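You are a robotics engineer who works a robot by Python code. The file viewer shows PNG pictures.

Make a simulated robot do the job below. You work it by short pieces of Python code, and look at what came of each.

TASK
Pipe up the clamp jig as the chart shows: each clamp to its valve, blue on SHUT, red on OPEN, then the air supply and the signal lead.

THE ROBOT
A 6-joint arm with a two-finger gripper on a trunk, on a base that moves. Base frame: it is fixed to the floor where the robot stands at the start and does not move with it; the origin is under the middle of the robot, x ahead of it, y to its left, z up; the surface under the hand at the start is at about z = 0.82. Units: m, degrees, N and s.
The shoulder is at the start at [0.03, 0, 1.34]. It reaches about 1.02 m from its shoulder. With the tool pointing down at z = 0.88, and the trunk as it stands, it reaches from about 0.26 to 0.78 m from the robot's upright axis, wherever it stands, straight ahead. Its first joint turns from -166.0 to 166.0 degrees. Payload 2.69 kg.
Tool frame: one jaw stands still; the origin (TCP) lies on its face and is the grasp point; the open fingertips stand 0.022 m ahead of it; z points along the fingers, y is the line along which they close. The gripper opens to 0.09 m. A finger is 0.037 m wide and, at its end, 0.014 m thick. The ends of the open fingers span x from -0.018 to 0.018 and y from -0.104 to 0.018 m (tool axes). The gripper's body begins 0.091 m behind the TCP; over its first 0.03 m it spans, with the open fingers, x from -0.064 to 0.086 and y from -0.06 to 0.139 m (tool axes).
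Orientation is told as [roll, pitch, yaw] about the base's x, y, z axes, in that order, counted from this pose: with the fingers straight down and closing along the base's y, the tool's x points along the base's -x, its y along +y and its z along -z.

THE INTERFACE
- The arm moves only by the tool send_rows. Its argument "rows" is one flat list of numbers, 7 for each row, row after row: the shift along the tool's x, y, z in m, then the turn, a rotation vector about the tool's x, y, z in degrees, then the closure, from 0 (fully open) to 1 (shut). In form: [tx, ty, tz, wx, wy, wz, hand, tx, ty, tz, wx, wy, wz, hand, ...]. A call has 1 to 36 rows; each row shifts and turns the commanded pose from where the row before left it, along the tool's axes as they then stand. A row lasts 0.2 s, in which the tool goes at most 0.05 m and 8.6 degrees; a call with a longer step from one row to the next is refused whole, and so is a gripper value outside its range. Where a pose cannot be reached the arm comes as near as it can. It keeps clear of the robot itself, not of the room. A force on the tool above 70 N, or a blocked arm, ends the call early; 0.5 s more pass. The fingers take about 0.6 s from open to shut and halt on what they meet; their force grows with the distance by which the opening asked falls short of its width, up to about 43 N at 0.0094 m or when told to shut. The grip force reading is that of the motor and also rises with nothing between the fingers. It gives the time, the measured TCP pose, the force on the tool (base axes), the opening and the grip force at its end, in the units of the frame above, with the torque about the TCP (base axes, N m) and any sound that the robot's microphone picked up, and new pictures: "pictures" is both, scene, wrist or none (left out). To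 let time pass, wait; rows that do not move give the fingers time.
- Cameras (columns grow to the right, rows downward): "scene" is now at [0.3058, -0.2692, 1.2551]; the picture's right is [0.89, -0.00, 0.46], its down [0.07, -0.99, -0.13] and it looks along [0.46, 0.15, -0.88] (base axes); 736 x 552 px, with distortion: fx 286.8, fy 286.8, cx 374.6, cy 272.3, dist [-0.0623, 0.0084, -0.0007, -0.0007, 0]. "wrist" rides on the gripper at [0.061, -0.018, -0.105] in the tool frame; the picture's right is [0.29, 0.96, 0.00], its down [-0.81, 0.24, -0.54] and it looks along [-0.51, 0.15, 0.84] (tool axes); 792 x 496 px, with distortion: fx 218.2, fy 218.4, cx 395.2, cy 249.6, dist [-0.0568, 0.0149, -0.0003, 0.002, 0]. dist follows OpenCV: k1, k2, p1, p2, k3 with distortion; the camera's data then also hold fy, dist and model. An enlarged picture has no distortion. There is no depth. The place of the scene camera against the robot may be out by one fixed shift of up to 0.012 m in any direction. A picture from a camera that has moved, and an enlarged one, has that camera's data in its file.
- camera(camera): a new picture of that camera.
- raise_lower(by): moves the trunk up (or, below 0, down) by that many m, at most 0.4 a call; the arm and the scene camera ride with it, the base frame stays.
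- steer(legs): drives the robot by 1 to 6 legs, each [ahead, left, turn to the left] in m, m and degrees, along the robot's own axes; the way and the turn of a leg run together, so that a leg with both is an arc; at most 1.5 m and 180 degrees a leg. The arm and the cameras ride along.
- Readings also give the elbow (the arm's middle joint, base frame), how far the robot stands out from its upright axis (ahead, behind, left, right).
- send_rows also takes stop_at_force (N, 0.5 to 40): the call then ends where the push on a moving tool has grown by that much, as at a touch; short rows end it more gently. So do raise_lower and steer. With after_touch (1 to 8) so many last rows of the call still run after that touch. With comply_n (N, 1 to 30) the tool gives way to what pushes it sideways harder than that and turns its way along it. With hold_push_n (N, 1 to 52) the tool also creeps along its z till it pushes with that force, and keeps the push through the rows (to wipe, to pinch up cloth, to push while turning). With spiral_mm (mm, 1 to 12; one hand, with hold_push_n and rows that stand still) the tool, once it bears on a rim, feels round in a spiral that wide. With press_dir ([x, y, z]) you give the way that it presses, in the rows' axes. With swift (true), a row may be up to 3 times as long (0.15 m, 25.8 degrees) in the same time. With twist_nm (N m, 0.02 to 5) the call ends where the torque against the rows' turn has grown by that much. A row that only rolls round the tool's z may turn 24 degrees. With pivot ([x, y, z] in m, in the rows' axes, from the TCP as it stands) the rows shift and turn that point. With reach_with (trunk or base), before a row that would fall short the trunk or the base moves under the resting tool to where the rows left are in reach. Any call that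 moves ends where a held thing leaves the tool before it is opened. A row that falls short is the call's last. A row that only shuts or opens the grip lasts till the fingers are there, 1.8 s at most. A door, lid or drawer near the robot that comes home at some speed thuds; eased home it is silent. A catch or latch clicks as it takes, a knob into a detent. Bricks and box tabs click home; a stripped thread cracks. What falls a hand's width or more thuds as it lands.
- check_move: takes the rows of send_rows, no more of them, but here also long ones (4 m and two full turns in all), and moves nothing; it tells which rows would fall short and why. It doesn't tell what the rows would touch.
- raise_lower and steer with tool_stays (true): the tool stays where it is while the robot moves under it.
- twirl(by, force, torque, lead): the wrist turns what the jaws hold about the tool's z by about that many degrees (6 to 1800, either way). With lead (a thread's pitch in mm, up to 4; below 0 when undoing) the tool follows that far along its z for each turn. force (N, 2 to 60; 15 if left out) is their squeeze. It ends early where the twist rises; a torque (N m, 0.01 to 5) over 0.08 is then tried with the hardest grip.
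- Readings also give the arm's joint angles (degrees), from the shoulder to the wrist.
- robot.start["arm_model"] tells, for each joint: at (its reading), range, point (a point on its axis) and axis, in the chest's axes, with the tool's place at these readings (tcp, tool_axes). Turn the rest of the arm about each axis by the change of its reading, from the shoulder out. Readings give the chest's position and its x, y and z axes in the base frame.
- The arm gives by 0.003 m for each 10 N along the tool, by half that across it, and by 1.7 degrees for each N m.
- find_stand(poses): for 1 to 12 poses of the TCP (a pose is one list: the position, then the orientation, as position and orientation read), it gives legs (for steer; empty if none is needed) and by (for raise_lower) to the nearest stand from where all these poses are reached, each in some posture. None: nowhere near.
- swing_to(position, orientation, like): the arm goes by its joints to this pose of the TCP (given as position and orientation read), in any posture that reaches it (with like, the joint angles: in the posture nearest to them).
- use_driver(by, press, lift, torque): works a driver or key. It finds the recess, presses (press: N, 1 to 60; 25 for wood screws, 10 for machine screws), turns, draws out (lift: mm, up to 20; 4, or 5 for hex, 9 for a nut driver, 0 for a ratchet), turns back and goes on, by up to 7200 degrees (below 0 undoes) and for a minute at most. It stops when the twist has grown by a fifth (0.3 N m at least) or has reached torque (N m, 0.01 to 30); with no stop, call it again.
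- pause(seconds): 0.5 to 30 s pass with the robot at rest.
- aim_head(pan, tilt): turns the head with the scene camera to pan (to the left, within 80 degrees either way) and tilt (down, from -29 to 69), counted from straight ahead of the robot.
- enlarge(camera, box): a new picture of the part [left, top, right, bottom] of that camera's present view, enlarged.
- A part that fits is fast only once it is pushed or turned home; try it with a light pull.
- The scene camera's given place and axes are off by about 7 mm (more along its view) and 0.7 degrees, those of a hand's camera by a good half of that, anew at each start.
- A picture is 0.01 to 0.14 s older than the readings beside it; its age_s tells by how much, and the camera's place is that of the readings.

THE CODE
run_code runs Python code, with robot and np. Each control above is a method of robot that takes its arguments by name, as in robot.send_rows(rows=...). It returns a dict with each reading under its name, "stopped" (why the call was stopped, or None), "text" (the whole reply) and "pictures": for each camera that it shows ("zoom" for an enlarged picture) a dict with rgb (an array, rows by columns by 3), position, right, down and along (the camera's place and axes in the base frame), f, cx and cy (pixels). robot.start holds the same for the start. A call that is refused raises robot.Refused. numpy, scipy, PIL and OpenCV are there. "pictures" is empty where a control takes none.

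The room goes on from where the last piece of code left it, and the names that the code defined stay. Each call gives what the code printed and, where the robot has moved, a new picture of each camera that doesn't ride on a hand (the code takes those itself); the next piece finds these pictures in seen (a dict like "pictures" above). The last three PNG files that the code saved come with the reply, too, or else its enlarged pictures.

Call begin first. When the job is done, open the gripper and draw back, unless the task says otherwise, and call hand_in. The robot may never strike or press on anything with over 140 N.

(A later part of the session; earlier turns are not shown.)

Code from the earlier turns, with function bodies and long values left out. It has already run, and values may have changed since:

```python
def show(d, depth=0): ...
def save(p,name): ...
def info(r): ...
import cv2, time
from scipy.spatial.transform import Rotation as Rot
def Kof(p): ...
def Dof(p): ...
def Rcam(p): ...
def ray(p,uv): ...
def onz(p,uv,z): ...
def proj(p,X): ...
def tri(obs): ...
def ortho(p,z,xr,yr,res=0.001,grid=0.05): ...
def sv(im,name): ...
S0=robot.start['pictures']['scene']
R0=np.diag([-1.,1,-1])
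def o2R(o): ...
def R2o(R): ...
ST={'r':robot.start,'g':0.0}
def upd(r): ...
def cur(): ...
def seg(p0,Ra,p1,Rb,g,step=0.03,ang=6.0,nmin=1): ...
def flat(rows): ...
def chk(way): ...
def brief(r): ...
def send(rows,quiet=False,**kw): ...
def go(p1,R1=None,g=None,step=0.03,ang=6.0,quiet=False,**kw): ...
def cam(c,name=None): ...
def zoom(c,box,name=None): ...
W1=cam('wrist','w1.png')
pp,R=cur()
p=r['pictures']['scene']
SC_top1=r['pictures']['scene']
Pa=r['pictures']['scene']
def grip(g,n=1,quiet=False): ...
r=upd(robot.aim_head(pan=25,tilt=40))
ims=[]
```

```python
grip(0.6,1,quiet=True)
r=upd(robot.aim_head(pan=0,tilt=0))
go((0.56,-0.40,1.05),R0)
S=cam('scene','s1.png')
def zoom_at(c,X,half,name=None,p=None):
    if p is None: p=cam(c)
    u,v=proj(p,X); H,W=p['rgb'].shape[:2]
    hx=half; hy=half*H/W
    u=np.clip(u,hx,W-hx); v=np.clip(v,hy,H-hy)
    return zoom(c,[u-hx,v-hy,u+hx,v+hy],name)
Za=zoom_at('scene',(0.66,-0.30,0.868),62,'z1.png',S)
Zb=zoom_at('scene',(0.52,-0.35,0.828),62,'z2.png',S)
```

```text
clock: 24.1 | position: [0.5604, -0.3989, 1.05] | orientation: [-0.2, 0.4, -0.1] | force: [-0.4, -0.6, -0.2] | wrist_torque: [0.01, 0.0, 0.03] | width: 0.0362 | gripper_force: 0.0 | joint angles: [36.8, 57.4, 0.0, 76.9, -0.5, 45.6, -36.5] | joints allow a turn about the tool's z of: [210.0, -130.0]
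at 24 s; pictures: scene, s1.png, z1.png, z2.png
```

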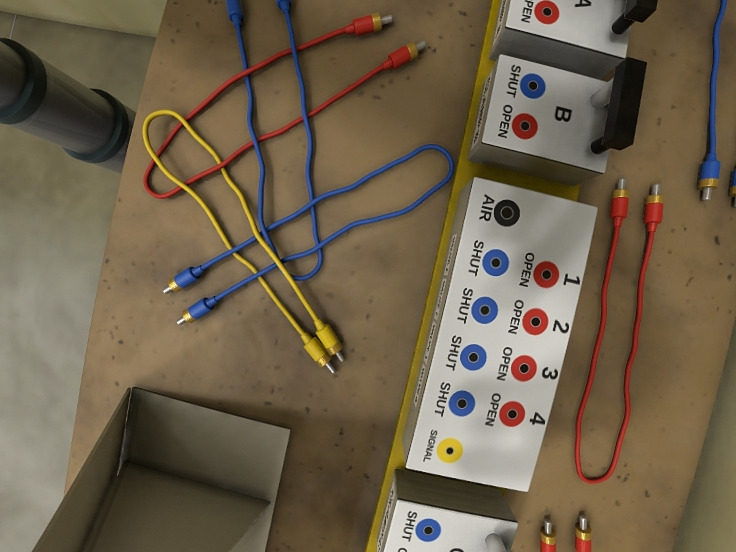

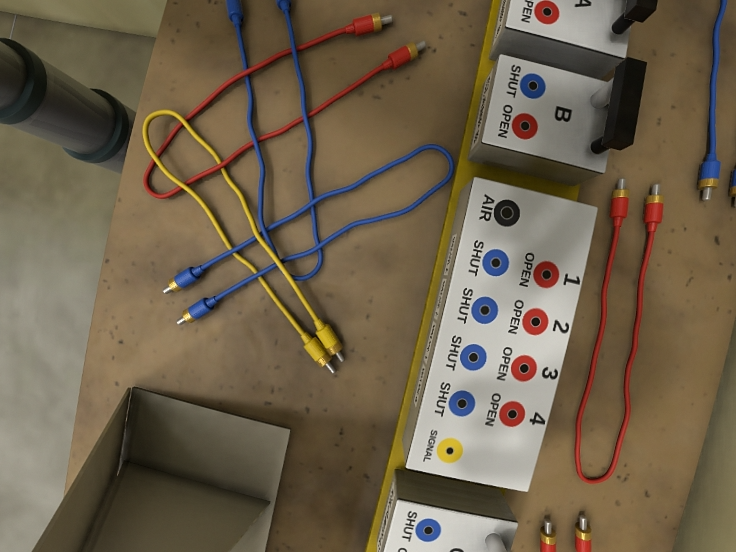

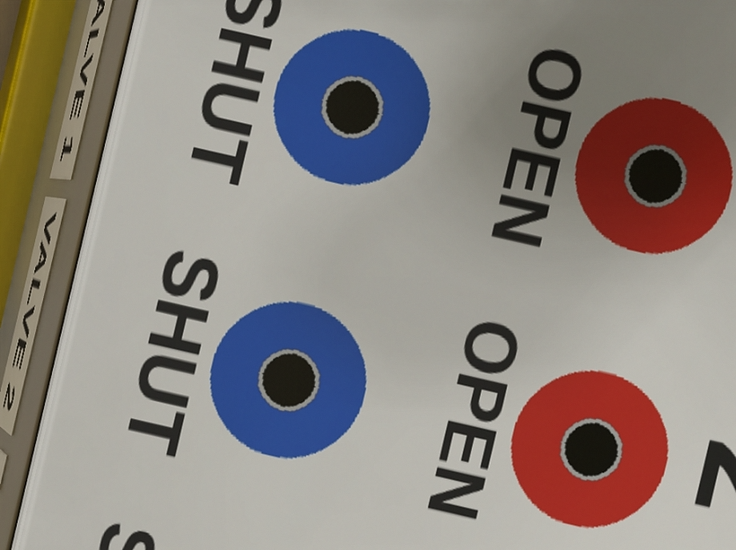

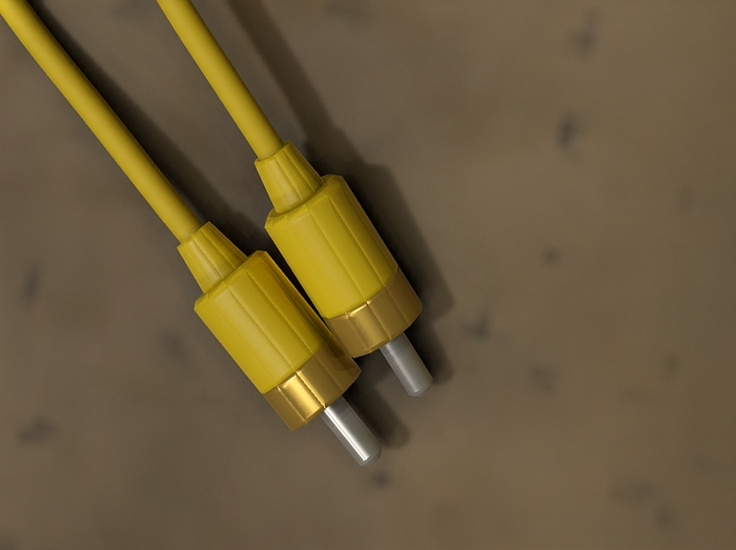

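```python
a=dict(FIL=(473,150),AS=(468,190),AO=(466,206),BS=(461,240),BO=(459,257),AIR=(454,296),S1=(451,319),S2=(447,342),S3=(444,366),S4=(440,390),O1=(469,324),O2=(466,347),O3=(463,370),O4=(460,393),SIG=(437,416),CS=(429,467),CO=(425,491),DS=(417,538))
b=dict(AS=(545,46),AO=(540,70),BS=(531,118),BO=(526,143),AIR=(514,196),S1=(508,227),S2=(501,257),S3=(495,287),S4=(488,316),O1=(539,235),O2=(533,265),O3=(526,294),O4=(519,323),SIG=(481,347),CS=(467,401),CO=(461,426),DS=(448,473),DO=(442,498))
c=dict(CELL=(234,151),DO=(285,176),DS=(302,185),FIL=(546,306))
d=dict(CELL=(574,317),DO=(622,274),DS=(646,254))
SOCK={}
for k in list(a)+['DO','CELL']:
    obs=[(p,m[k]) for p,m in ((S0,a),(SC_top1,b),(W1,c),(Pa,d)) if k in m]
    X,e=tri(obs); SOCK[k]=X; print(k,X,e)
def colof(k):
    if k in('FIL','AIR'): return 'k'
    if k in('SIG','CELL'): return 'y'
    return 'b' if 'S' in k else 'r'
def cmask(im,col):
    f=im.astype(np.float32)+1; R,G,B=f[...,0],f[...,1],f[...,2]
    if col=='b': return (B>1.35*R)&(B>1.15*G)
    if col=='r': return (R>1.8*G)&(R>1.8*B)
    if col=='y': return (R>1.9*B)&(G>1.7*B)&(G>0.72*R)
    if col=='k': return f.max(2)<0.5*np.percentile(f.max(2),80)
def patch(p,X,half=0.025,res=0.00025):
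    t=np.arange(-half,half+1e-9,res); Xg,Yg=np.meshgrid(X[0]+t,X[1]+t,indexing='ij')
    uv=np.nan_to_num(proj(p,np.dstack([Xg,Yg,np.full_like(Xg,X[2])])),nan=-10).astype(np.float32)
    return cv2.remap(p['rgb'],uv[...,0],uv[...,1],cv2.INTER_CUBIC),t
from scipy import ndimage as ndi
def find_ring(p,X,col):
    H,W=p['rgb'].shape[:2]; u=proj(p,X)
    if not np.all(np.isfinite(u)) or u[0]<8 or u[1]<8 or u[0]>W-8 or u[1]>H-8: return None
    if np.dot(ray(p,u),(X-p['position'])/np.linalg.norm(X-p['position']))<0.9999: return None
    im,t=patch(p,X,0.03)
    m=ndi.binary_fill_holes(ndi.binary_closing(cmask(im,col),iterations=3)); m=ndi.binary_opening(m,iterations=8)
    lab,n=ndi.label(m); best=None
    for i in range(1,n+1):
        ii,jj=np.nonzero(lab==i); rad=np.sqrt(len(ii)/np.pi)*0.00025
        if not 0.008<rad<0.016: continue
        if min(ii.min(),jj.min())<2 or max(ii.max(),jj.max())>len(t)-3: continue
        ev=np.linalg.eigvalsh(np.cov(ii,jj))
        if ev[1]/ev[0]>1.2: continue
        if abs(2*np.sqrt(ev.mean())*0.00025/rad-1)>0.012: continue
        c=np.array([t[0]+ii.mean()*0.00025,t[0]+jj.mean()*0.00025,0])
        if np.linalg.norm(c)<0.016 and (best is None or np.linalg.norm(c)<np.linalg.norm(best[0])): best=(c,rad)
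    if best is None: return None
    return proj(p,X+best[0]),best[1],X+best[0]
for k,X in SOCK.items():
    f=find_ring(S,X,colof(k))
    if f: print(k,f)
```

```text
FIL [0.7315 0.0657 0.8767] [array([-0.2,  0.2]), array([0.1, 0.2])]
AS [ 0.7174 -0.0222  0.8696] [array([-0.1,  0.1]), array([ 0.1, -0.2])]
AO [ 0.7082 -0.0579  0.8704] [array([-0.1,  0.1]), array([ 0.2, -0.3])]
BS [ 0.693  -0.1267  0.8686] [array([ 0.3, -0.4]), array([-0.4,  0.7])]
BO [ 0.6857 -0.1606  0.8681] [array([ 0.1, -0.1]), array([-0.1,  0.2])]
AIR [ 0.6658 -0.2339  0.8718] [array([ 0.1, -0.1]), array([-0.1,  0.2])]
S1 [ 0.6582 -0.2744  0.8701] [array([-0.,  0.]), array([ 0., -0.])]
S2 [ 0.6499 -0.3138  0.8672] [array([-0. ,  0.1]), array([ 0. , -0.1])]
S3 [ 0.6419 -0.3536  0.867 ] [array([-0. ,  0.1]), array([ 0.1, -0.1])]
S4 [ 0.6333 -0.3924  0.8655] [array([-0. ,  0.1]), array([ 0. , -0.1])]
O1 [ 0.7011 -0.2843  0.8698] [array([-0.1,  0.2]), array([ 0.2, -0.3])]
O2 [ 0.6934 -0.3246  0.8682] [array([ 0., -0.]), array([-0.,  0.])]
O3 [ 0.6831 -0.3633  0.8694] [array([ 0. , -0.1]), array([-0.1,  0.2])]
O4 [ 0.6737 -0.4015  0.87  ] [array([-0. ,  0.1]), array([ 0. , -0.1])]
SIG [ 0.6233 -0.4326  0.8684] [array([-0.1,  0.5]), array([ 0.2, -0.6])]
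CS [ 0.605  -0.5064  0.8694] [array([ 0. , -0.4]), array([-0.1,  0.4])]
CO [ 0.5982 -0.5421  0.8673] [array([-0. , -0.5]), array([-0.1,  0.5])]
DS [ 0.5857 -0.61    0.8655] [array([ 1.1, -0.6]), array([2.2, 0.4]), array([ 0.8, -2.3]), array([-0.7,  0.9])]
DO [ 0.5752 -0.6408  0.8733] [array([1.5, 0.9]), array([ 0.8, -1.8]), array([1.3, 0.7])]
CELL [ 0.5579 -0.7397  0.8684] [array([ 0.3, -1.3]), array([1.5, 1. ])]
AO (array([546.3284,  11.6878]), np.float64(0.010841398686210407), array([ 0.7074, -0.0599,  0.8704]))
BS (array([532.3182,  85.5451]), np.float64(0.011168602716914637), array([ 0.6929, -0.1262,  0.8686]))
BO (array([524.3469, 125.7621]), np.float64(0.010942769316254673), array([ 0.685 , -0.1613,  0.8681]))
AIR (array([506.4192, 212.5553]), np.float64(0.010892658540274179), array([ 0.6666, -0.2357,  0.8718]))
S1 (array([495.2793, 262.2288]), np.float64(0.011028788023077649), array([ 0.6578, -0.2761,  0.8701]))
S2 (array([484.2855, 309.811 ]), np.float64(0.011172164701606351), array([ 0.6499, -0.3154,  0.8672]))
S3 (array([472.9651, 356.9236]), np.float64(0.011097122925215978), array([ 0.6409, -0.3547,  0.867 ]))
S4 (array([461.4764, 403.0812]), np.float64(0.011177505550306733), array([ 0.6324, -0.3947,  0.8655]))
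O1 (array([545.7785, 274.1188]), np.float64(0.01081015804533977), array([ 0.7008, -0.2859,  0.8698]))
O2 (array([534.9005, 321.2602]), np.float64(0.010862481113205855), array([ 0.6927, -0.3252,  0.8682]))
O3 (array([523.4571, 367.9097]), np.float64(0.010753881184211979), array([ 0.683 , -0.3639,  0.8694]))
O4 (array([511.6924, 413.5605]), np.float64(0.010724240800717825), array([ 0.6737, -0.4024,  0.87  ]))
SIG (array([449.3943, 450.1188]), np.float64(0.01084965321032627), array([ 0.6221, -0.4341,  0.8684]))
CS (array([427.7024, 529.7829]), np.float64(0.0109935565178157), array([ 0.6049, -0.5061,  0.8694]))
at 24 s; pictures: none, as the robot has not moved
```

```python
d=SOCK['FIL']-SOCK['CELL']; print(np.degrees(np.arctan2(-d[0],d[1])))
d=SOCK['AS']-SOCK['DO']; TH=np.arctan2(-d[0],d[1]); print(np.degrees(TH))
def setframe(th):
    global U,V,Z,RT
    U=np.array([np.cos(th),np.sin(th),0]);V=np.array([-np.sin(th),np.cos(th),0]);Z=np.array([0,0,1.]); RT=np.c_[U,V,Z]
setframe(TH)
def T2B(x): return np.array(x,float)@RT.T
def B2T(x): return np.array(x,float)@RT
def orthoT(p,z,ur,vr,res=0.001,grid=0.05):
    us=np.arange(ur[1],ur[0],-res);vs=np.arange(vr[1],vr[0],-res)
    Y,X=np.meshgrid(vs,us)
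    P=T2B(np.dstack([X,Y,np.full_like(X,z)]))
    uv=np.nan_to_num(proj(p,P),nan=-10).astype(np.float32)
    c=(P-p['position'])@Rcam(p); bad=(c[...,2]<=0)|(np.hypot(c[...,0],c[...,1])>2.6*c[...,2]); uv[bad]=-10
    im=cv2.remap(p['rgb'],uv[...,0],uv[...,1],cv2.INTER_CUBIC)
    if grid:
        for x in np.arange(np.ceil(ur[0]/grid)*grid,ur[1],grid):
            r=int(round((ur[1]-x)/res)); cv2.putText(im,'%.2f'%x,(2,r+4),0,0.4,(255,255,255),1)
            for y in np.arange(np.ceil(vr[0]/grid)*grid,vr[1],grid):
                c=int(round((vr[1]-y)/res)); cv2.drawMarker(im,(c,r),(0,255,0),cv2.MARKER_CROSS,5,1)
        for y in np.arange(np.ceil(vr[0]/grid)*grid,vr[1],grid):
            c=int(round((vr[1]-y)/res)); cv2.putText(im,'%.2f'%y,(c-18,12),0,0.38,(255,255,255),1)
    return im
for k in SOCK: print(k,B2T(SOCK[k]))
sv(orthoT(SC_top1,0.82,(0.28,1.05),(-0.8,0.45)),'o1.png')
sv(orthoT(W1,0.82,(0.28,1.05),(-0.8,0.45)),'o2.png')
sv(orthoT(S0,0.82,(0.28,1.05),(-0.8,0.45)),'o3.png')
```

```text
-12.160050867875045
-12.944722222161655
FIL [0.6982 0.2279 0.8767]
AS [0.7042 0.1391 0.8696]
AO [0.7032 0.1022 0.8704]
BS [0.7038 0.0317 0.8686]
BO [ 0.7042 -0.0029  0.8681]
AIR [ 0.7013 -0.0788  0.8718]
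S1 [ 0.7029 -0.12    0.8701]
S2 [ 0.7037 -0.1603  0.8672]
S3 [ 0.7048 -0.2008  0.867 ]
S4 [ 0.7051 -0.2405  0.8655]
O1 [ 0.747  -0.12    0.8698]
O2 [ 0.7485 -0.161   0.8682]
O3 [ 0.7471 -0.2011  0.8694]
O4 [ 0.7465 -0.2404  0.87  ]
SIG [ 0.7044 -0.282   0.8684]
CS [ 0.703  -0.358   0.8694]
CO [ 0.7045 -0.3943  0.8673]
DS [ 0.7074 -0.4633  0.8655]
DO [ 0.7042 -0.4957  0.8733]
CELL [ 0.7095 -0.596   0.8684]
at 24 s; pictures: o1.png, o2.png, o3.png
```

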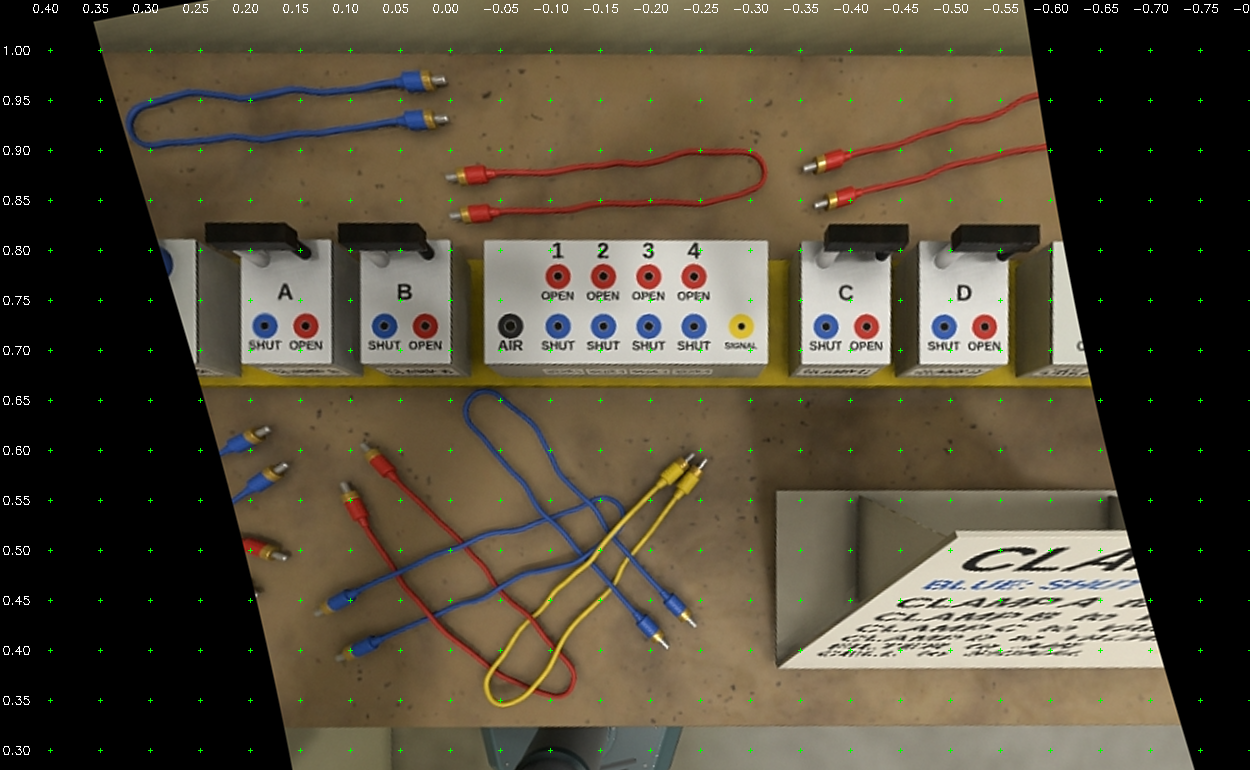

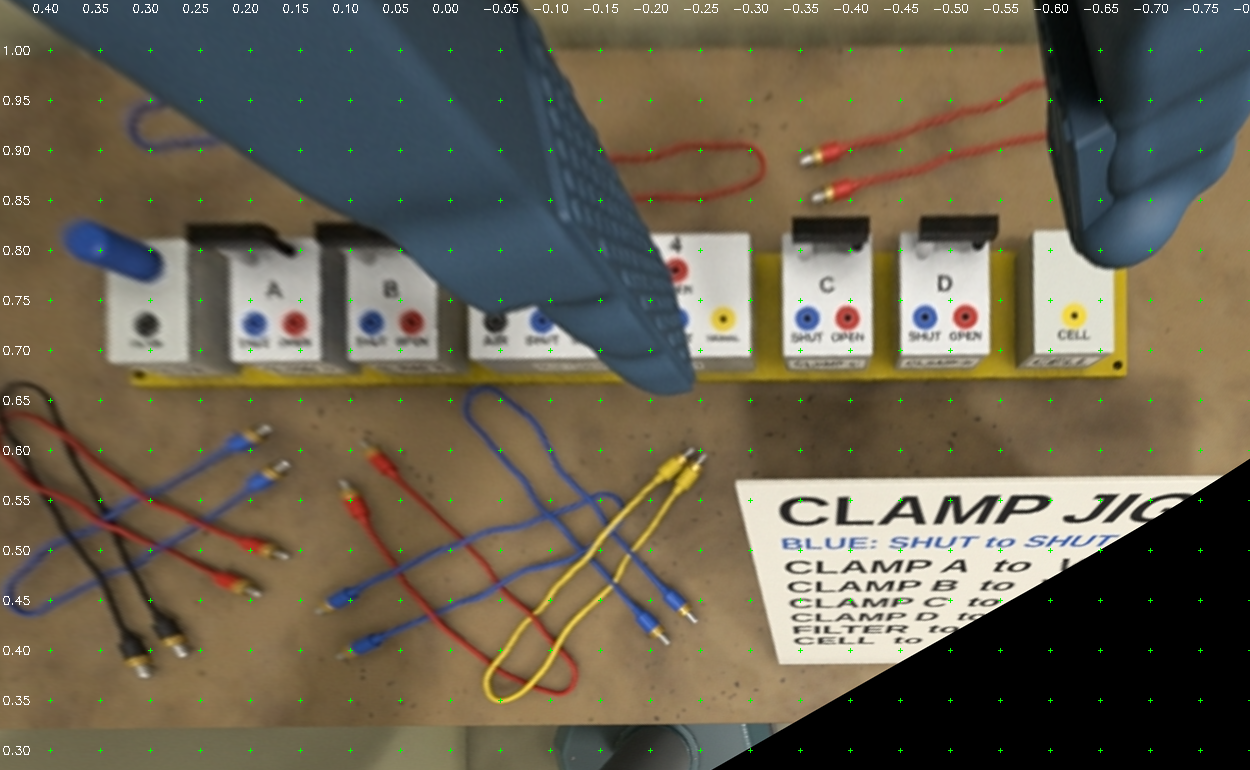

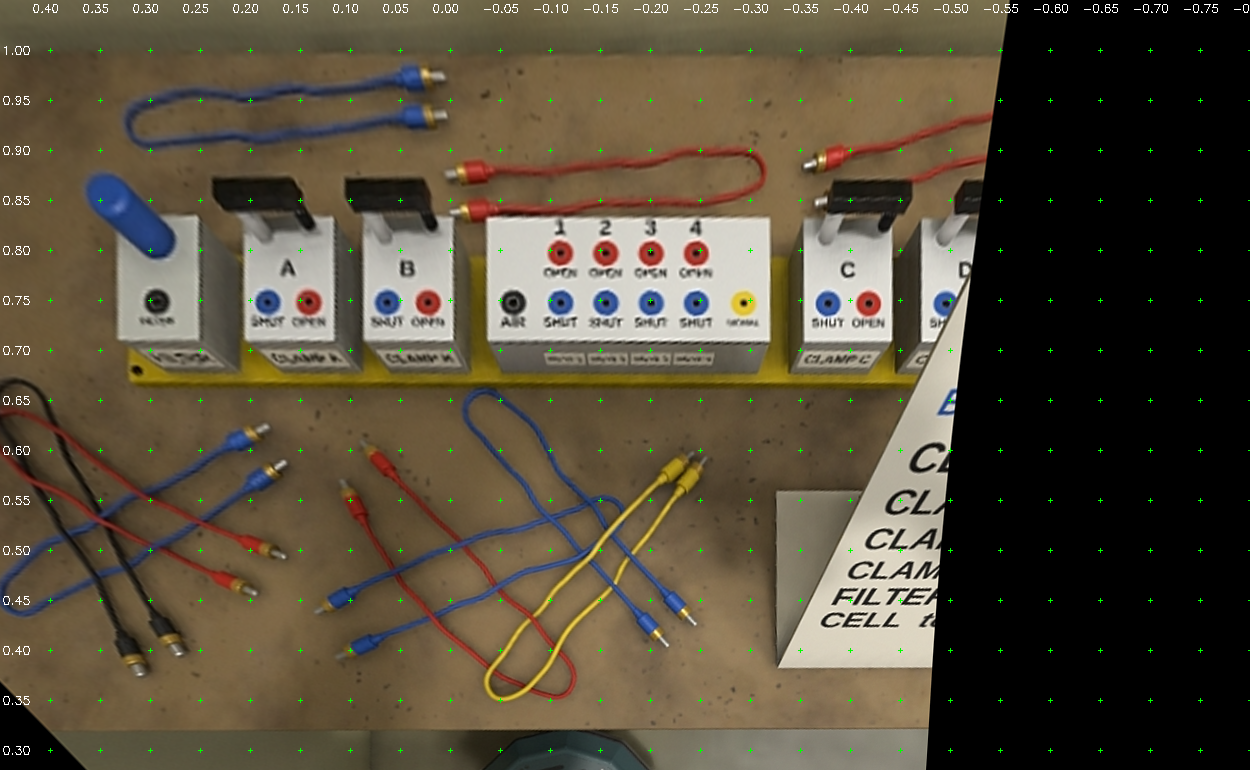

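```python
AM=robot.start['arm_model']
q0=np.array(AM['at']);AX=np.array(AM['axis']);PT=np.array(AM['point']);RNG=np.array(AM['range']);ACT=[0,1,3,4,5,6]
TA=np.array(AM['tool_axes']).T; u_,s_,v_=np.linalg.svd(TA); TA=u_@v_
def chest():
    r=ST['r']; return np.array(r['chest position']),np.array(r['chest axes']).T
def rod(a,t):
    K=np.array([[0,-a[2],a[1]],[a[2],0,-a[0]],[-a[1],a[0],0]]); return np.eye(3)+np.sin(t)*K+(1-np.cos(t))*K@K
AXn=[a/np.linalg.norm(a) if np.linalg.norm(a)>0 else a for a in AX]
def fk(q,ch=None):
    c,C=chest() if ch is None else ch
    R=C.copy();t=c.copy();pts=[];axs=[]
    for i in range(7):
        pts.append(R@PT[i]+t);axs.append(R@AXn[i])
        if i==2: continue
        Ri=rod(AXn[i],np.radians(q[i]-q0[i])); t=R@(PT[i]-Ri@PT[i])+t; R=R@Ri
    return R@np.array(AM['tcp'])+t,R@TA,np.array(pts),np.array(axs)
def ik(p,R,q,ch=None,it=40):
    q=np.array(q,float)
    for _ in range(it):
        pp,RR,pts,axs=fk(q,ch)
        e=np.r_[p-pp,0.25*Rot.from_matrix(R@RR.T).as_rotvec()]
        if np.linalg.norm(e)<1e-4: break
        J=np.array([np.r_[np.cross(axs[i],pp-pts[i]),0.25*axs[i]] for i in ACT]).T
        dq=np.degrees(np.linalg.solve(J.T@J+1e-5*np.eye(6),J.T@e)); m=np.abs(dq).max()
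        if m>20: dq*=20/m
        q[ACT]+=dq
    return q,np.linalg.norm(e)
def qnow(): return np.array(ST['r']['joint angles'],float)
pp,RR,pts,_=fk(qnow()); print(pp,R2o(RR),ST['r']['position'],ST['r']['orientation'],pts[3],ST['r']['elbow'])
CAL=[]
def shot():
    p,R=cur(); e=dict(p=p,R=R,head=ST['r']['head pan, tilt'],so=ST['r']['stands out'],r=ST['r'],w=cam('wrist'),s=cam('scene')); CAL.append(e); return e
def Rt(yaw,lean=0,roll=0):
    # yaw about z from the bench's u axis; lean>0 turns the fingers toward the tool's -x side (camera goes under)
    return Rot.from_euler('z',yaw+np.degrees(TH),degrees=True).as_matrix()@Rot.from_euler('y',-lean,degrees=True).as_matrix()@Rot.from_euler('x',roll,degrees=True).as_matrix()@R0
shot()
for pos,R in [((0.62,-0.12,1.0),Rt(0)),((0.62,0.05,1.02),Rt(30,10)),((0.66,0.05,1.05),Rt(-40,-10)),((0.68,-0.05,1.03),Rt(-80,0))]:
    print(chk([(T2B(pos),R)]))
    go(T2B(pos),R); shot()
    print(ST['r']['stands out'])
save(CAL[-1]['w'],'w1.png'); save(CAL[-3]['w'],'w2.png')
```

```text
[ 0.5589 -0.3962  1.0528] [-0.337   0.2607  0.0414] [0.5604, -0.3989, 1.05] [-0.2, 0.4, -0.1] [ 0.3239 -0.2178  1.5245] [0.3214, -0.2193, 1.5253]
every row is in reach
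clock: 25.9 | position: [0.5755, -0.2558, 1.0029] | orientation: [0.4, -0.3, -12.6] | force: [0.0, 0.2, 0.6] | wrist_torque: [0.02, 0.0, -0.02] | width: 0.0362 | gripper_force: 0.0 | joint angles: [25.4, 55.9, 0.0, 90.8, 0.8, 32.9, -13.5] | joints allow a turn about the tool's z of: [180.0, -160.0]
[0.648, 0.27, 0.27, 0.32]
every row is in reach
clock: 28.0 | position: [0.615, -0.0893, 1.0197] | orientation: [0.1, -9.6, 16.7] | force: [-0.1, 0.3, 0.4] | wrist_torque: [0.01, 0.0, 0.03] | width: 0.0362 | gripper_force: 0.1 | joint angles: [10.5, 50.6, 0.0, 100.9, 13.0, 20.1, -39.1] | joints allow a turn about the tool's z of: [210.0, -130.0]
[0.65, 0.27, 0.27, 0.27]
every row is in reach
clock: 31.1 | position: [0.6548, -0.0988, 1.0493] | orientation: [0.1, 10.0, -52.7] | force: [-0.3, 0.2, 0.7] | wrist_torque: [0.02, 0.01, -0.01] | width: 0.0362 | gripper_force: 0.1 | joint angles: [11.5, 57.8, 0.0, 77.0, 8.4, 52.6, 35.6] | joints allow a turn about the tool's z of: [130.0, -200.0]
[0.798, 0.27, 0.27, 0.27]
every row is in reach
clock: 33.0 | position: [0.6526, -0.2021, 1.0306] | orientation: [0.2, 0.2, -93.2] | force: [0.3, -0.6, 0.8] | wrist_torque: [0.0, -0.03, -0.01] | width: 0.0362 | gripper_force: 0.0 | joint angles: [18.0, 58.2, 0.0, 79.1, 0.3, 42.3, 74.9] | joints allow a turn about the tool's z of: [90.0, -240.0]
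[0.792, 0.27, 0.27, 0.27]
at 33 s; pictures: scene, w1.png, w2.png
```

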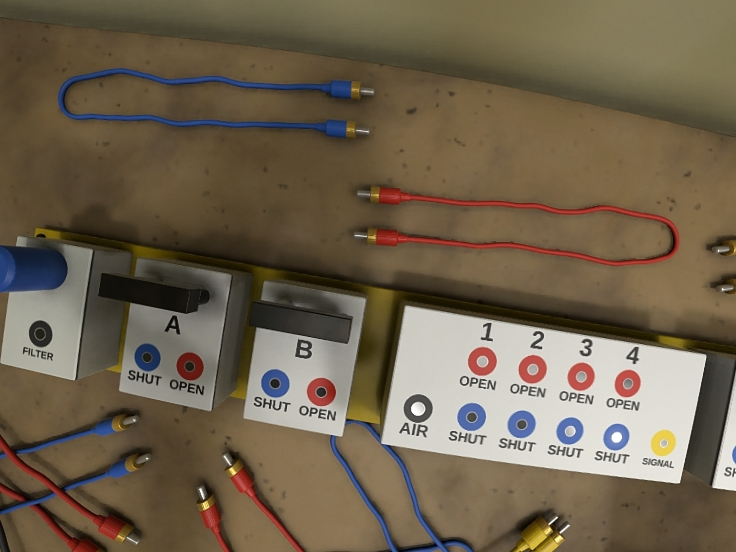

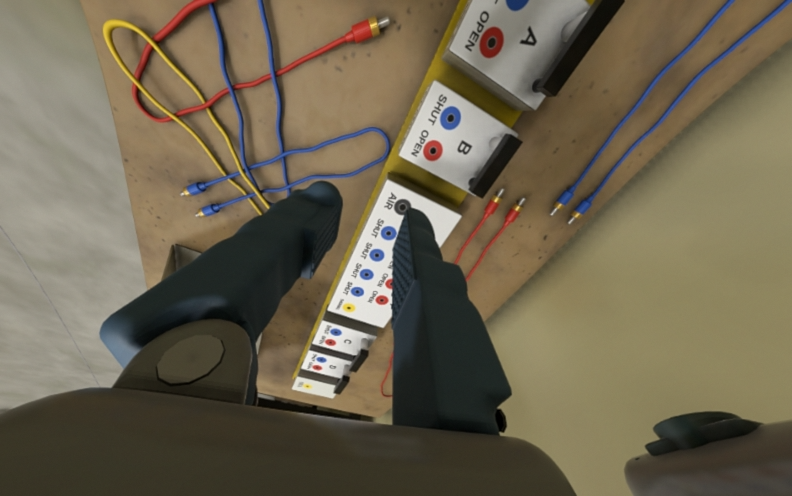

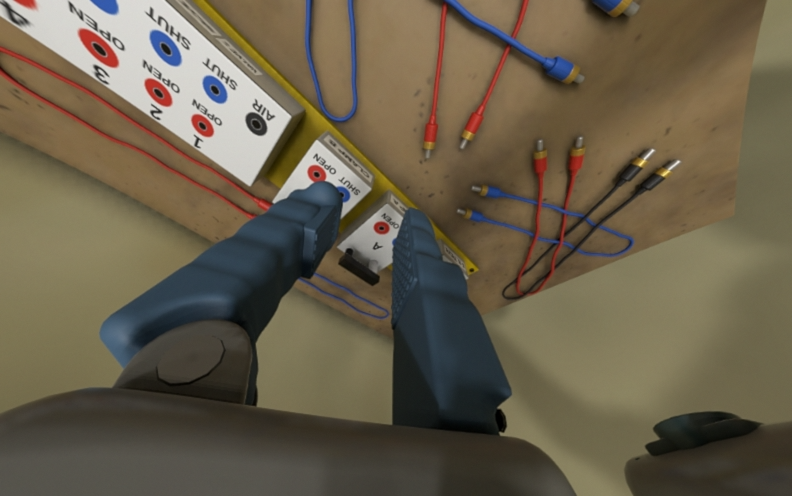

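```python
for pos,R in [((0.68,0.12,1.0),Rt(-80,0)),((0.66,0.12,0.98),Rt(0,35)),((0.67,-0.08,0.97),Rt(0,40)),((0.66,-0.1,1.0),Rt(45,30)),((0.70,0.0,1.03),Rt(90,0)),((0.72,-0.2,1.12),Rt(0,0)),((0.72,-0.48,1.14),Rt(0,0)),((0.72,-0.62,1.14),Rt(-20,0))]:
    t=chk([(T2B(pos),R)]); print(t)
    if 'every row' not in t: continue
    go(T2B(pos),R,quiet=True); shot()
    print(ST['r']['position'],ST['r']['stands out'],ST['r']['joint angles'],ST['r']['chest position'])
save(CAL[7]['w'],'w1.png'); save(CAL[6]['s'],'w2.png')
```

```text
every row is in reach
[0.6888, -0.033, 1.0008] [0.827, 0.27, 0.27, 0.27] [2.9, 61.8, 0.0, 76.9, -0.2, 41.0, 89.8] [0.0057, -0.0005, 1.3402]
every row is in reach
[0.6686, -0.0327, 0.9785] [0.695, 0.27, 0.27, 0.27] [0.0, 57.3, 0.0, 106.9, -156.8, 20.0, 168.6] [0.0052, -0.0003, 1.3402]
would fall short: row 1, 2, 3, 4 (row 1: joint 4, 6 at its end (1 is at the shoulder); short by 0.011 m and 1.0 degrees; another posture of the arm reaches the last pose; with reach_with the robot looks for a place from which the rows are in reach)
would fall short: row 1, 2, 3, 4 (row 1: joint 4, 6 at its end (1 is at the shoulder); short by 0.041 m and 9.0 degrees; another posture of the arm reaches the last pose; with reach_with the robot looks for a place from which the rows are in reach)
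would fall short: row 2, 3, 4, 6, 7 (row 2: joint 4 at its end (1 is at the shoulder); short by 0.02 m and 14.0 degrees; another posture of the arm reaches the last pose; with reach_with the robot looks for a place from which the rows are in reach)
would fall short: row 2, 3, 4, 5, 6 (row 2: the arm can't take that pose from this posture; short by 0.027 m and 3.0 degrees; another posture of the arm reaches the last pose; with reach_with the robot looks for a place from which the rows are in reach)
would fall short: row 2, 3, 4, 7, 8, 9, 10, 11 (row 2: joint 4 at its end (1 is at the shoulder); short by 0.026 m and 1.0 degrees; no clear posture reaches the last pose from here; it does with the base 0.2 m ahead and 0.0 to the left; it does with the tool turned by [-25.0, -16.0, 0.0] degrees about the base axes; with reach_with the robot looks for a place from which the rows are in reach)
would fall short: row 2, 3, 4, 7, 8, 9, 10, 11, 12, 13 (row 2: joint 4 at its end (1 is at the shoulder); short by 0.017 m and 1.0 degrees; no clear posture reaches the last pose from here; it does with the base 0.0 m ahead and -0.3 to the left; with reach_with the robot looks for a place from which the rows are in reach)
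Traceback (most recent call last):
  File "code15", line 7, in <module>
    save(CAL[7]['w'],'w1.png'); save(CAL[6]['s'],'w2.png')
         ~~~^^^
IndexError: list index out of range
at 38 s; pictures: scene
```

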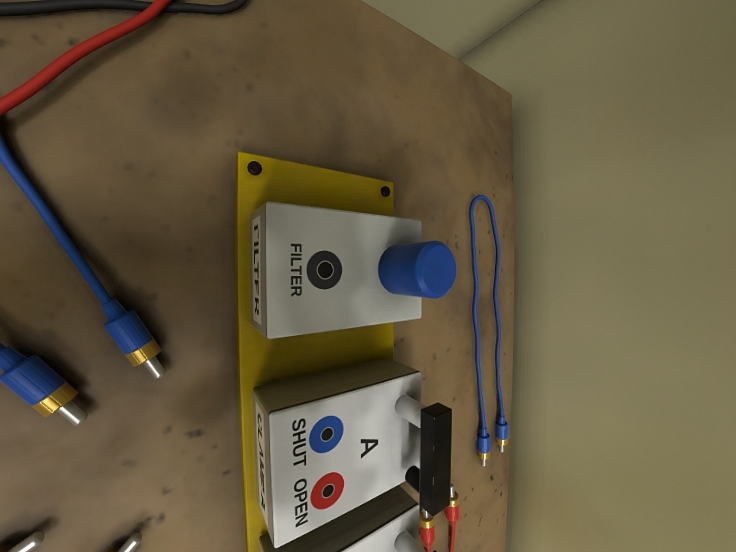

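```python
def swing(p,R,like=None,quiet=False):
    kw=dict(position=[float(x) for x in p],orientation=[float(x) for x in R2o(R)])
    if like is not None: kw['like']=[float(x) for x in like]
    r=upd(robot.swing_to(**kw))
    if not quiet or r['stopped']: brief(r)
    return r
p,R=cur(); print(chk([(T2B((0.58,0.11,1.1)),R)]))
q,e=ik(T2B((0.60,0.12,1.10)),R,qnow()); print(q,e)
go(T2B((0.60,0.12,1.10)),R)
q,e=ik(T2B((0.60,0.0,1.12)),Rt(0),[10,50,0,90,0,40,0]); print(q,e)
swing(T2B((0.60,0.0,1.12)),Rt(0),q); shot()
```

```text
every row is in reach
[  -1.564    38.2357    0.      121.9125 -148.6723   16.5283  161.5832] 1.2984608568885626e-05
clock: 40.2 | position: [0.6102, -0.0199, 1.0996] | orientation: [-0.6, -34.8, -12.9] | force: [0.1, -0.2, 0.5] | wrist_torque: [-0.04, 0.0, 0.03] | width: 0.0362 | gripper_force: 0.1 | joint angles: [-1.6, 37.8, 0.0, 122.3, -148.0, 16.6, 161.1] | joints allow a turn about the tool's z of: [10.0, -330.0]
[13.8552 41.4507  0.     98.3339  0.2117 40.1518 -1.0742] 5.170407584747215e-05
clock: 44.7 | position: [0.5856, -0.1349, 1.1193] | orientation: [0.1, -0.1, -13.0] | force: [-0.1, -0.1, 0.4] | wrist_torque: [0.0, 0.03, 0.04] | width: 0.0362 | gripper_force: 0.0 | joint angles: [13.7, 40.7, 0.0, 99.2, 0.1, 39.8, -0.8]
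at 45 s; pictures: scene
```

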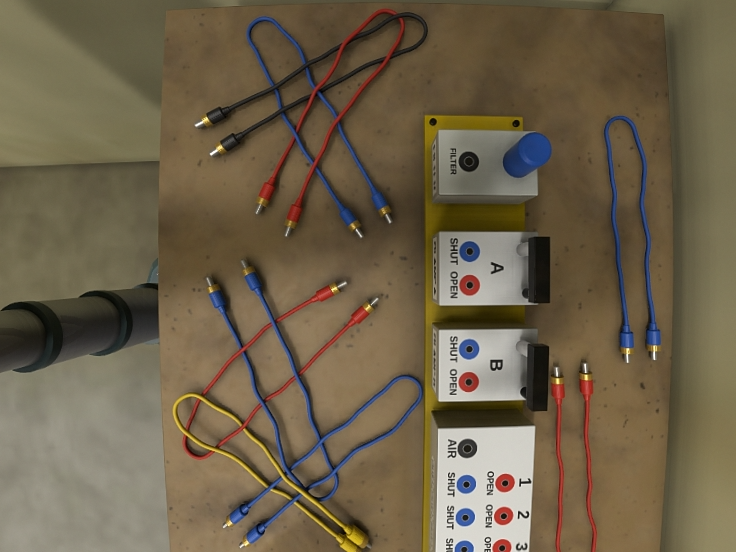

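```python
OV1=CAL[-1]
for pos,R in [((0.66,-0.05,1.0),Rt(-90,35)),((0.68,-0.15,0.98),Rt(-90,45)),((0.66,-0.1,1.02),Rt(-45,20)),((0.66,-0.02,1.03),Rt(20,-15)),((0.66,0.04,1.02),Rt(75,10)),((0.66,-0.12,1.14),Rt(0,0)),((0.66,-0.42,1.16),Rt(0,5))]:
    t=chk([(T2B(pos),R)]); print(t)
    if 'every row' not in t: continue
    go(T2B(pos),R,quiet=True); shot()
    print(ST['r']['position'],ST['r']['stands out'],ST['r']['joint angles'],ST['r']['chest position'])
def detect(e):
    for c in 'ws':
        e['o'+c]={}
        for k,X in SOCK.items():
            f=find_ring(e[c],X,colof(k))
            if f: e['o'+c][k]=f[0]
for e in CAL: detect(e); print(len(e['ow']),len(e['os']),end=' | ')
for e in CAL:
    print(e['R'].T@(e['w']['position']-e['p']),Rot.from_matrix(e['R'].T@Rcam(e['w'])).as_rotvec(degrees=True),e['R'].T@(e['s']['position']-e['p']),Rot.from_matrix(e['R'].T@Rcam(e['s'])@np.diag([-1,-1,1])).as_rotvec(degrees=True),e['head'])
```

```text
every row is in reach
[0.6315, -0.1956, 1.001] [0.781, 0.27, 0.27, 0.27] [5.7, 64.1, 0.0, 80.7, -47.0, 51.1, 133.1] [0.006, -0.0007, 1.3395]
every row is in reach
[0.6287, -0.2991, 0.9791] [0.78, 0.27, 0.27, 0.326] [12.0, 71.2, 0.0, 73.7, -59.7, 55.0, 135.4] [0.0055, -0.0011, 1.3395]
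every row is in reach
[0.6205, -0.2462, 1.0218] [0.742, 0.27, 0.27, 0.292] [17.8, 53.3, 0.0, 96.5, -42.8, 19.3, 79.4] [0.0031, -0.0016, 1.339]
every row is in reach
[0.6393, -0.1656, 1.0287] [0.754, 0.27, 0.27, 0.27] [13.4, 63.4, 0.0, 69.1, -5.7, 61.4, -17.2] [0.0058, -0.0012, 1.3402]
every row is in reach
[0.6512, -0.109, 1.0214] [0.708, 0.27, 0.27, 0.27] [13.7, 56.0, 0.0, 87.1, 17.0, 35.4, -89.3] [0.005, -0.0014, 1.3398]
every row is in reach
[0.6179, -0.2649, 1.1389] [0.694, 0.27, 0.27, 0.328] [24.2, 47.4, 0.0, 81.8, -0.1, 50.8, -11.1] [0.0054, -0.0014, 1.3393]
every row is in reach
[0.5506, -0.5597, 1.1591] [0.616, 0.27, 0.27, 0.621] [48.1, 62.0, 0.0, 48.8, 3.4, 65.1, -36.6] [0.0052, -0.0042, 1.3399]
11 14 | 11 9 | 8 5 | 8 7 | 11 15 | 11 8 | 10 3 | 11 10 | 7 14 | 9 11 | 10 15 | 10 6 | 5 5 | 18 15 | 17 16 | [ 0.0624 -0.0182 -0.106 ] [-27.8028 -20.7683  71.0204] [ 0.0004  0.1155 -0.0529] [ 0.0642 -0.0337 -0.079 ] [0.0, 0.1]
[ 0.0621 -0.0197 -0.1055] [-27.814  -20.7553  71.2151] [ 0.0006  0.114  -0.0523] [ 0.1023  0.0197 -0.0104] [0.0, 0.1]
[ 0.0624 -0.0182 -0.1056] [-27.7562 -20.9367  71.1711] [-0.0002  0.1146 -0.0524] [ 0.1475 -0.0882  0.0211] [0.0, 0.1]
[ 0.061  -0.019  -0.1047] [-27.9024 -20.676   71.1606] [-0.0006  0.1149 -0.0524] [ 0.0452 -0.0543 -0.0238] [0.0, 0.1]
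[ 0.062  -0.02   -0.1056] [-27.9959 -20.6564  71.0436] [ 0.0013  0.1147 -0.0529] [ 0.0492 -0.0665 -0.1194] [0.0, 0.1]
[ 0.0592 -0.0194 -0.1055] [-27.8257 -20.8514  71.2272] [-0.001   0.1135 -0.0523] [ 0.1289 -0.121   0.0275] [0.0, 0.1]
[ 0.0607 -0.0189 -0.1048] [-27.7605 -20.696   71.1781] [-0.0005  0.1153 -0.0524] [0.1206 0.0459 0.0068] [0.0, 0.1]
[ 0.0622 -0.0174 -0.1065] [-27.7718 -20.7751  71.2234] [ 0.0006  0.1149 -0.0534] [ 0.1326  0.0037 -0.0325] [0.0, 0.1]
[ 0.0613 -0.0184 -0.1042] [-27.8616 -20.5996  71.0695] [ 0.0001  0.1145 -0.0519] [ 0.064  -0.0376 -0.0399] [0.0, 0.1]
[ 0.0614 -0.0199 -0.1068] [-27.7001 -20.7089  71.218 ] [ 0.0002  0.1142 -0.0527] [0.1514 0.0079 0.0269] [0.0, 0.1]
[ 0.0617 -0.0173 -0.1065] [-27.7667 -20.6394  71.1424] [-0.      0.1156 -0.0522] [0.0578 0.0255 0.0089] [0.0, 0.1]
[ 0.0625 -0.0189 -0.1063] [-27.822  -20.6021  71.1524] [ 0.0004  0.1146 -0.0526] [ 0.0791  0.0179 -0.0324] [0.0, 0.1]
[ 0.0614 -0.0191 -0.107 ] [-27.7249 -20.6502  71.1917] [ 0.0001  0.1141 -0.0527] [0.0771 0.0444 0.0192] [0.0, 0.1]
[ 0.061  -0.0185 -0.1059] [-27.8034 -20.6572  71.2827] [-0.0005  0.1153 -0.0524] [ 0.107  -0.0031  0.0026] [0.0, 0.1]
[ 0.063  -0.0187 -0.1067] [-27.7353 -20.6958  71.2316] [ 0.0008  0.1155 -0.0533] [ 0.0875 -0.0034  0.036 ] [0.0, 0.1]
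at 64 s; pictures: scene
```

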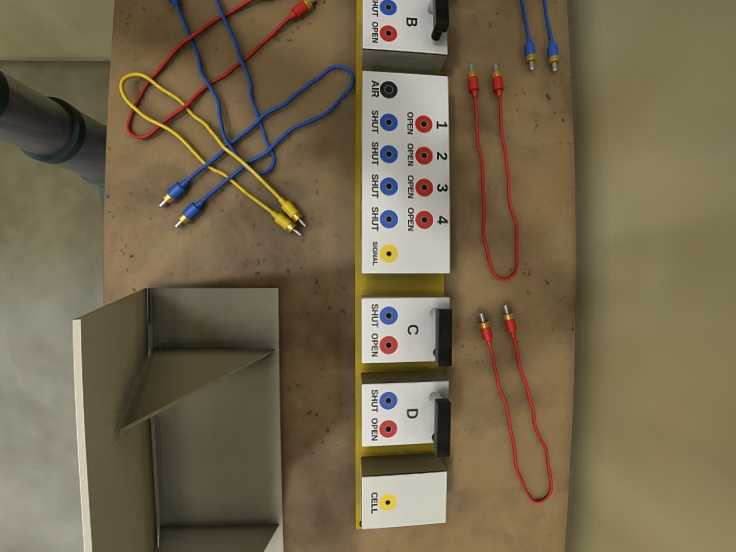

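```python
from scipy.optimize import least_squares
keys=list(SOCK)
def rv2R(v): return Rot.from_rotvec(v).as_matrix()
M0={c:(np.mean([e['R'].T@(e[c]['position']-e['p']) for e in CAL],0),Rot.from_matrix([e['R'].T@Rcam(e[c]) for e in CAL]).mean().as_matrix()) for c in 'ws'}
def withpose(p,pos,R):
    q=dict(p); q['position']=pos; q['right'],q['down'],q['along']=R.T; return q
def unpack(x):
    M={c:(M0[c][0]+x[6*i:6*i+3],M0[c][1]@rv2R(x[6*i+3:6*i+6])) for i,c in enumerate('ws')}
    Sx={k:SOCK[k]+x[12+3*i:15+3*i] for i,k in enumerate(keys)}
    return M,Sx,x[72:].reshape(-1,6)
def res(x,sp=0.0007,sr=np.radians(0.15)):
    M,Sx,D=unpack(x); out=[]
    for e,d in zip(CAL,D):
        p=e['p']+d[:3];R=rv2R(d[3:])@e['R']
        for c in 'ws':
            if not e['o'+c]: continue
            q=withpose(e[c],p+R@M[c][0],R@M[c][1])
            out.append(((proj(q,np.array([Sx[k] for k in e['o'+c]]))-np.array(list(e['o'+c].values())))/0.15).ravel())
    out.append((D[:,:3]/sp).ravel());out.append((D[:,3:]/sr).ravel())
    return np.concatenate(out)
t=time.time()
sol=least_squares(res,np.zeros(72+6*len(CAL)),loss='soft_l1',x_scale=0.001,max_nfev=25)
M,Sx,D=unpack(sol.x); print(time.time()-t,sol.cost,np.median(np.abs(sol.fun[:-6*len(CAL)]))*0.15)
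for c in 'ws': print(c,M[c][0],M[c][0]-M0[c][0],Rot.from_matrix(M0[c][1].T@M[c][1]).as_rotvec(degrees=True))
for k in keys: print(k,B2T(Sx[k]))
for e,d in zip(CAL,D):
    p=e['p']+d[:3];R=rv2R(d[3:])@e['R']
    print(np.round(d[:3]*1e3,1),np.round(np.degrees(d[3:]),2),'| w',np.round(1e3*(e['w']['position']-p-R@M0['w'][0]),1),'| s',np.round(1e3*(e['s']['position']-p-R@M0['s'][0]),1))
cov=np.linalg.inv(sol.jac.T@sol.jac); print(np.sqrt(np.diag(cov))[:18])
```

```text
33.19766426086426 2570.5631367584183 0.20599041293804987
w [ 0.0652 -0.0211 -0.1032] [ 0.0036 -0.0023  0.0027] [-0.2138  0.3844  0.2452]
s [-0.0006  0.1198 -0.0533] [-0.0007  0.005  -0.0007] [-0.5237 -0.1491 -0.0266]
FIL [0.7019 0.2348 0.8688]
AS [0.7021 0.1374 0.869 ]
AO [0.7021 0.1013 0.8692]
BS [0.7023 0.0324 0.8693]
BO [ 0.7024 -0.0037  0.8695]
AIR [ 0.7026 -0.0783  0.8698]
S1 [ 0.7028 -0.1202  0.87  ]
S2 [ 0.7029 -0.16    0.8701]
S3 [ 0.703  -0.1998  0.8703]
S4 [ 0.7031 -0.2397  0.8703]
O1 [ 0.7466 -0.12    0.8699]
O2 [ 0.7467 -0.1599  0.8701]
O3 [ 0.7468 -0.1995  0.8702]
O4 [ 0.7469 -0.2395  0.8703]
SIG [ 0.7032 -0.2814  0.8705]
CS [ 0.7034 -0.3558  0.8706]
CO [ 0.7034 -0.3917  0.871 ]
DS [ 0.7054 -0.4625  0.8683]
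DO [ 0.706  -0.4993  0.8671]
CELL [ 0.7068 -0.5963  0.8668]
[ 0.4 -1.3 -1. ] [ 0.23 -0.04  0.19] | w [-1.1  2.5  1.3] | s [-0.2  2.3  0.9]
[-0.4 -2.  -0.5] [-0.02  0.04  0.03] | w [-0.4  1.2  0.1] | s [-0.3  1.4  0.3]
[ 0.1 -0.   0.6] [-0.   -0.01  0.04] | w [-0.9  0.4 -0.9] | s [ 0.4 -0.  -0.7]
[ 1.5 -0.9 -1.5] [-0.23  0.03  0.26] | w [-1.3  0.2  0.4] | s [-0.7 -0.2  1.5]
[ 1.7  0.9 -0.2] [ 0.17 -0.03  0.05] | w [-2.8 -0.1 -0.2] | s [-1.7  0.3  0.5]
[ 0.5  0.5 -0.7] [-0.2   0.   -0.05] | w [-1.4 -3.2  0.6] | s [-1.8 -1.6  0.4]
[-1.7  1.7  1. ] [-0.07  0.01 -0.6 ] | w [ 2.9 -3.4 -1.3] | s [ 1.2 -1.4 -0.7]
[-0.5 -0.2  1.1] [-0.17  0.06 -0.07] | w [ 0.2  1.2 -0.5] | s [-0.2  0.3  0.1]
[ 1.3 -0.6 -1.5] [ 0.03 -0.03  0.29] | w [-0.6 -0.7  0.3] | s [-1.6 -0.4  0.9]
[ 0.1  0.3 -1.1] [ 0.14 -0.06  0.29] | w [-0.5  0.5  1.7] | s [-0.5 -0.5  0.9]
[ 1.6 -0.9 -1.9] [ 0.05 -0.05 -0.26] | w [-0.8  1.7  2.5] | s [-1.   1.5  1.4]
[ 1.1 -2.9 -1.5] [ 0.11 -0.01 -0.02] | w [-1.7  2.8  2.2] | s [-1.3  2.8  1.4]
[-2.7 -2.3  6.6] [-0.05  0.02 -0.07] | w [ 3.   2.  -5.5] | s [ 3.2  1.8 -6.4]
[ 0.3 -0.4 -0.8] [-0.03 -0.01 -0.09] | w [0.3 0.4 0.8] | s [0.3 0.8 0.6]
[-0.1  0.4  1.1] [ 0.06 -0.01  0.05] | w [-1.3  0.1 -0.4] | s [-0.4  0.5 -0.6]
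[0.0008 0.0007 0.0013 0.0016 0.0021 0.0019 0.0007 0.0007 0.0013 0.0019 0.0017 0.0019 0.0008 0.0008 0.0016 0.0007 0.0007 0.0016]
at 64 s; pictures: none, as the robot has not moved
```

```python
for i,(e,d) in enumerate(zip(CAL,D)):
    p=e['p']+d[:3];R=rv2R(d[3:])@e['R']; s=''
    for c in 'ws':
        q=withpose(e[c],p+R@M[c][0],R@M[c][1])
        rr={k:np.linalg.norm(proj(q,Sx[k])-u) for k,u in e['o'+c].items()}
        s+=' %s med %.2f '%(c,np.median(list(rr.values())))+str({k:round(float(v),1) for k,v in rr.items() if v>0.9})
    print(i,s)
```

```text
0  w med 1.45 {'AIR': 1.6, 'S4': 2.7, 'O4': 2.5, 'SIG': 2.9, 'CO': 2.7, 'DS': 1.4, 'DO': 1.1} s med 0.16 {}
1  w med 0.80 {'BS': 1.3, 'S1': 2.0, 'O1': 1.9, 'O2': 1.9} s med 0.27 {}
2  w med 0.74 {'BO': 1.6, 'AIR': 1.2} s med 3.86 {'FIL': 4.4, 'AS': 4.0, 'AO': 3.9, 'BS': 3.0, 'BO': 2.8}
3  w med 0.82 {'BS': 0.9, 'BO': 1.0, 'O1': 1.2, 'O2': 1.3} s med 0.59 {'FIL': 2.5}
4  w med 3.71 {'AO': 5.6, 'BS': 4.9, 'BO': 4.7, 'S1': 4.1, 'S2': 3.9, 'S3': 3.7, 'S4': 3.6, 'O4': 3.5, 'SIG': 3.5, 'CS': 3.2, 'DS': 2.2} s med 0.14 {}
5  w med 3.64 {'FIL': 5.3, 'AS': 4.9, 'BO': 4.2, 'AIR': 3.9, 'S1': 3.7, 'S2': 3.6, 'S3': 3.4, 'S4': 3.4, 'O1': 3.6, 'O2': 3.5, 'CS': 3.1} s med 0.23 {}
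6  w med 0.24 {} s med 5.13 {'FIL': 5.9, 'AS': 4.6, 'AO': 5.1}
7  w med 0.40 {} s med 0.56 {}
8  w med 4.29 {'BO': 5.5, 'AIR': 4.8, 'S1': 4.5, 'S2': 4.3, 'O1': 4.3, 'O2': 4.1, 'O3': 3.9} s med 0.09 {}
9  w med 4.16 {'S1': 4.8, 'S2': 4.6, 'S3': 4.4, 'S4': 4.3, 'O1': 3.8, 'O2': 4.0, 'O3': 3.9, 'O4': 3.9, 'SIG': 4.2} s med 0.16 {}
10  w med 1.84 {'AO': 3.4, 'BS': 2.4, 'BO': 2.0, 'AIR': 1.8, 'S1': 1.7, 'S2': 1.8, 'S3': 1.9, 'O1': 1.3, 'O3': 1.5, 'O4': 1.8} s med 0.14 {}
11  w med 2.32 {'FIL': 1.2, 'BO': 2.9, 'S2': 2.8, 'S3': 2.6, 'S4': 2.1, 'O2': 2.7, 'O3': 2.6, 'O4': 2.1, 'SIG': 1.4} s med 1.80 {'FIL': 1.0, 'AS': 0.9, 'AO': 1.6, 'BS': 2.1, 'BO': 2.4, 'AIR': 2.5}
12  w med 1.14 {'AO': 1.1, 'BS': 3.3, 'BO': 5.0} s med 3.36 {'FIL': 7.2, 'AS': 4.6, 'AO': 3.4, 'BO': 1.7}
13  w med 0.65 {} s med 0.41 {}
14  w med 0.54 {'AS': 1.6, 'BS': 1.0, 'SIG': 0.9, 'CS': 1.2, 'CO': 1.4} s med 0.16 {'DS': 1.2, 'DO': 1.5, 'CELL': 2.1}
at 64 s; pictures: none, as the robot has not moved
```

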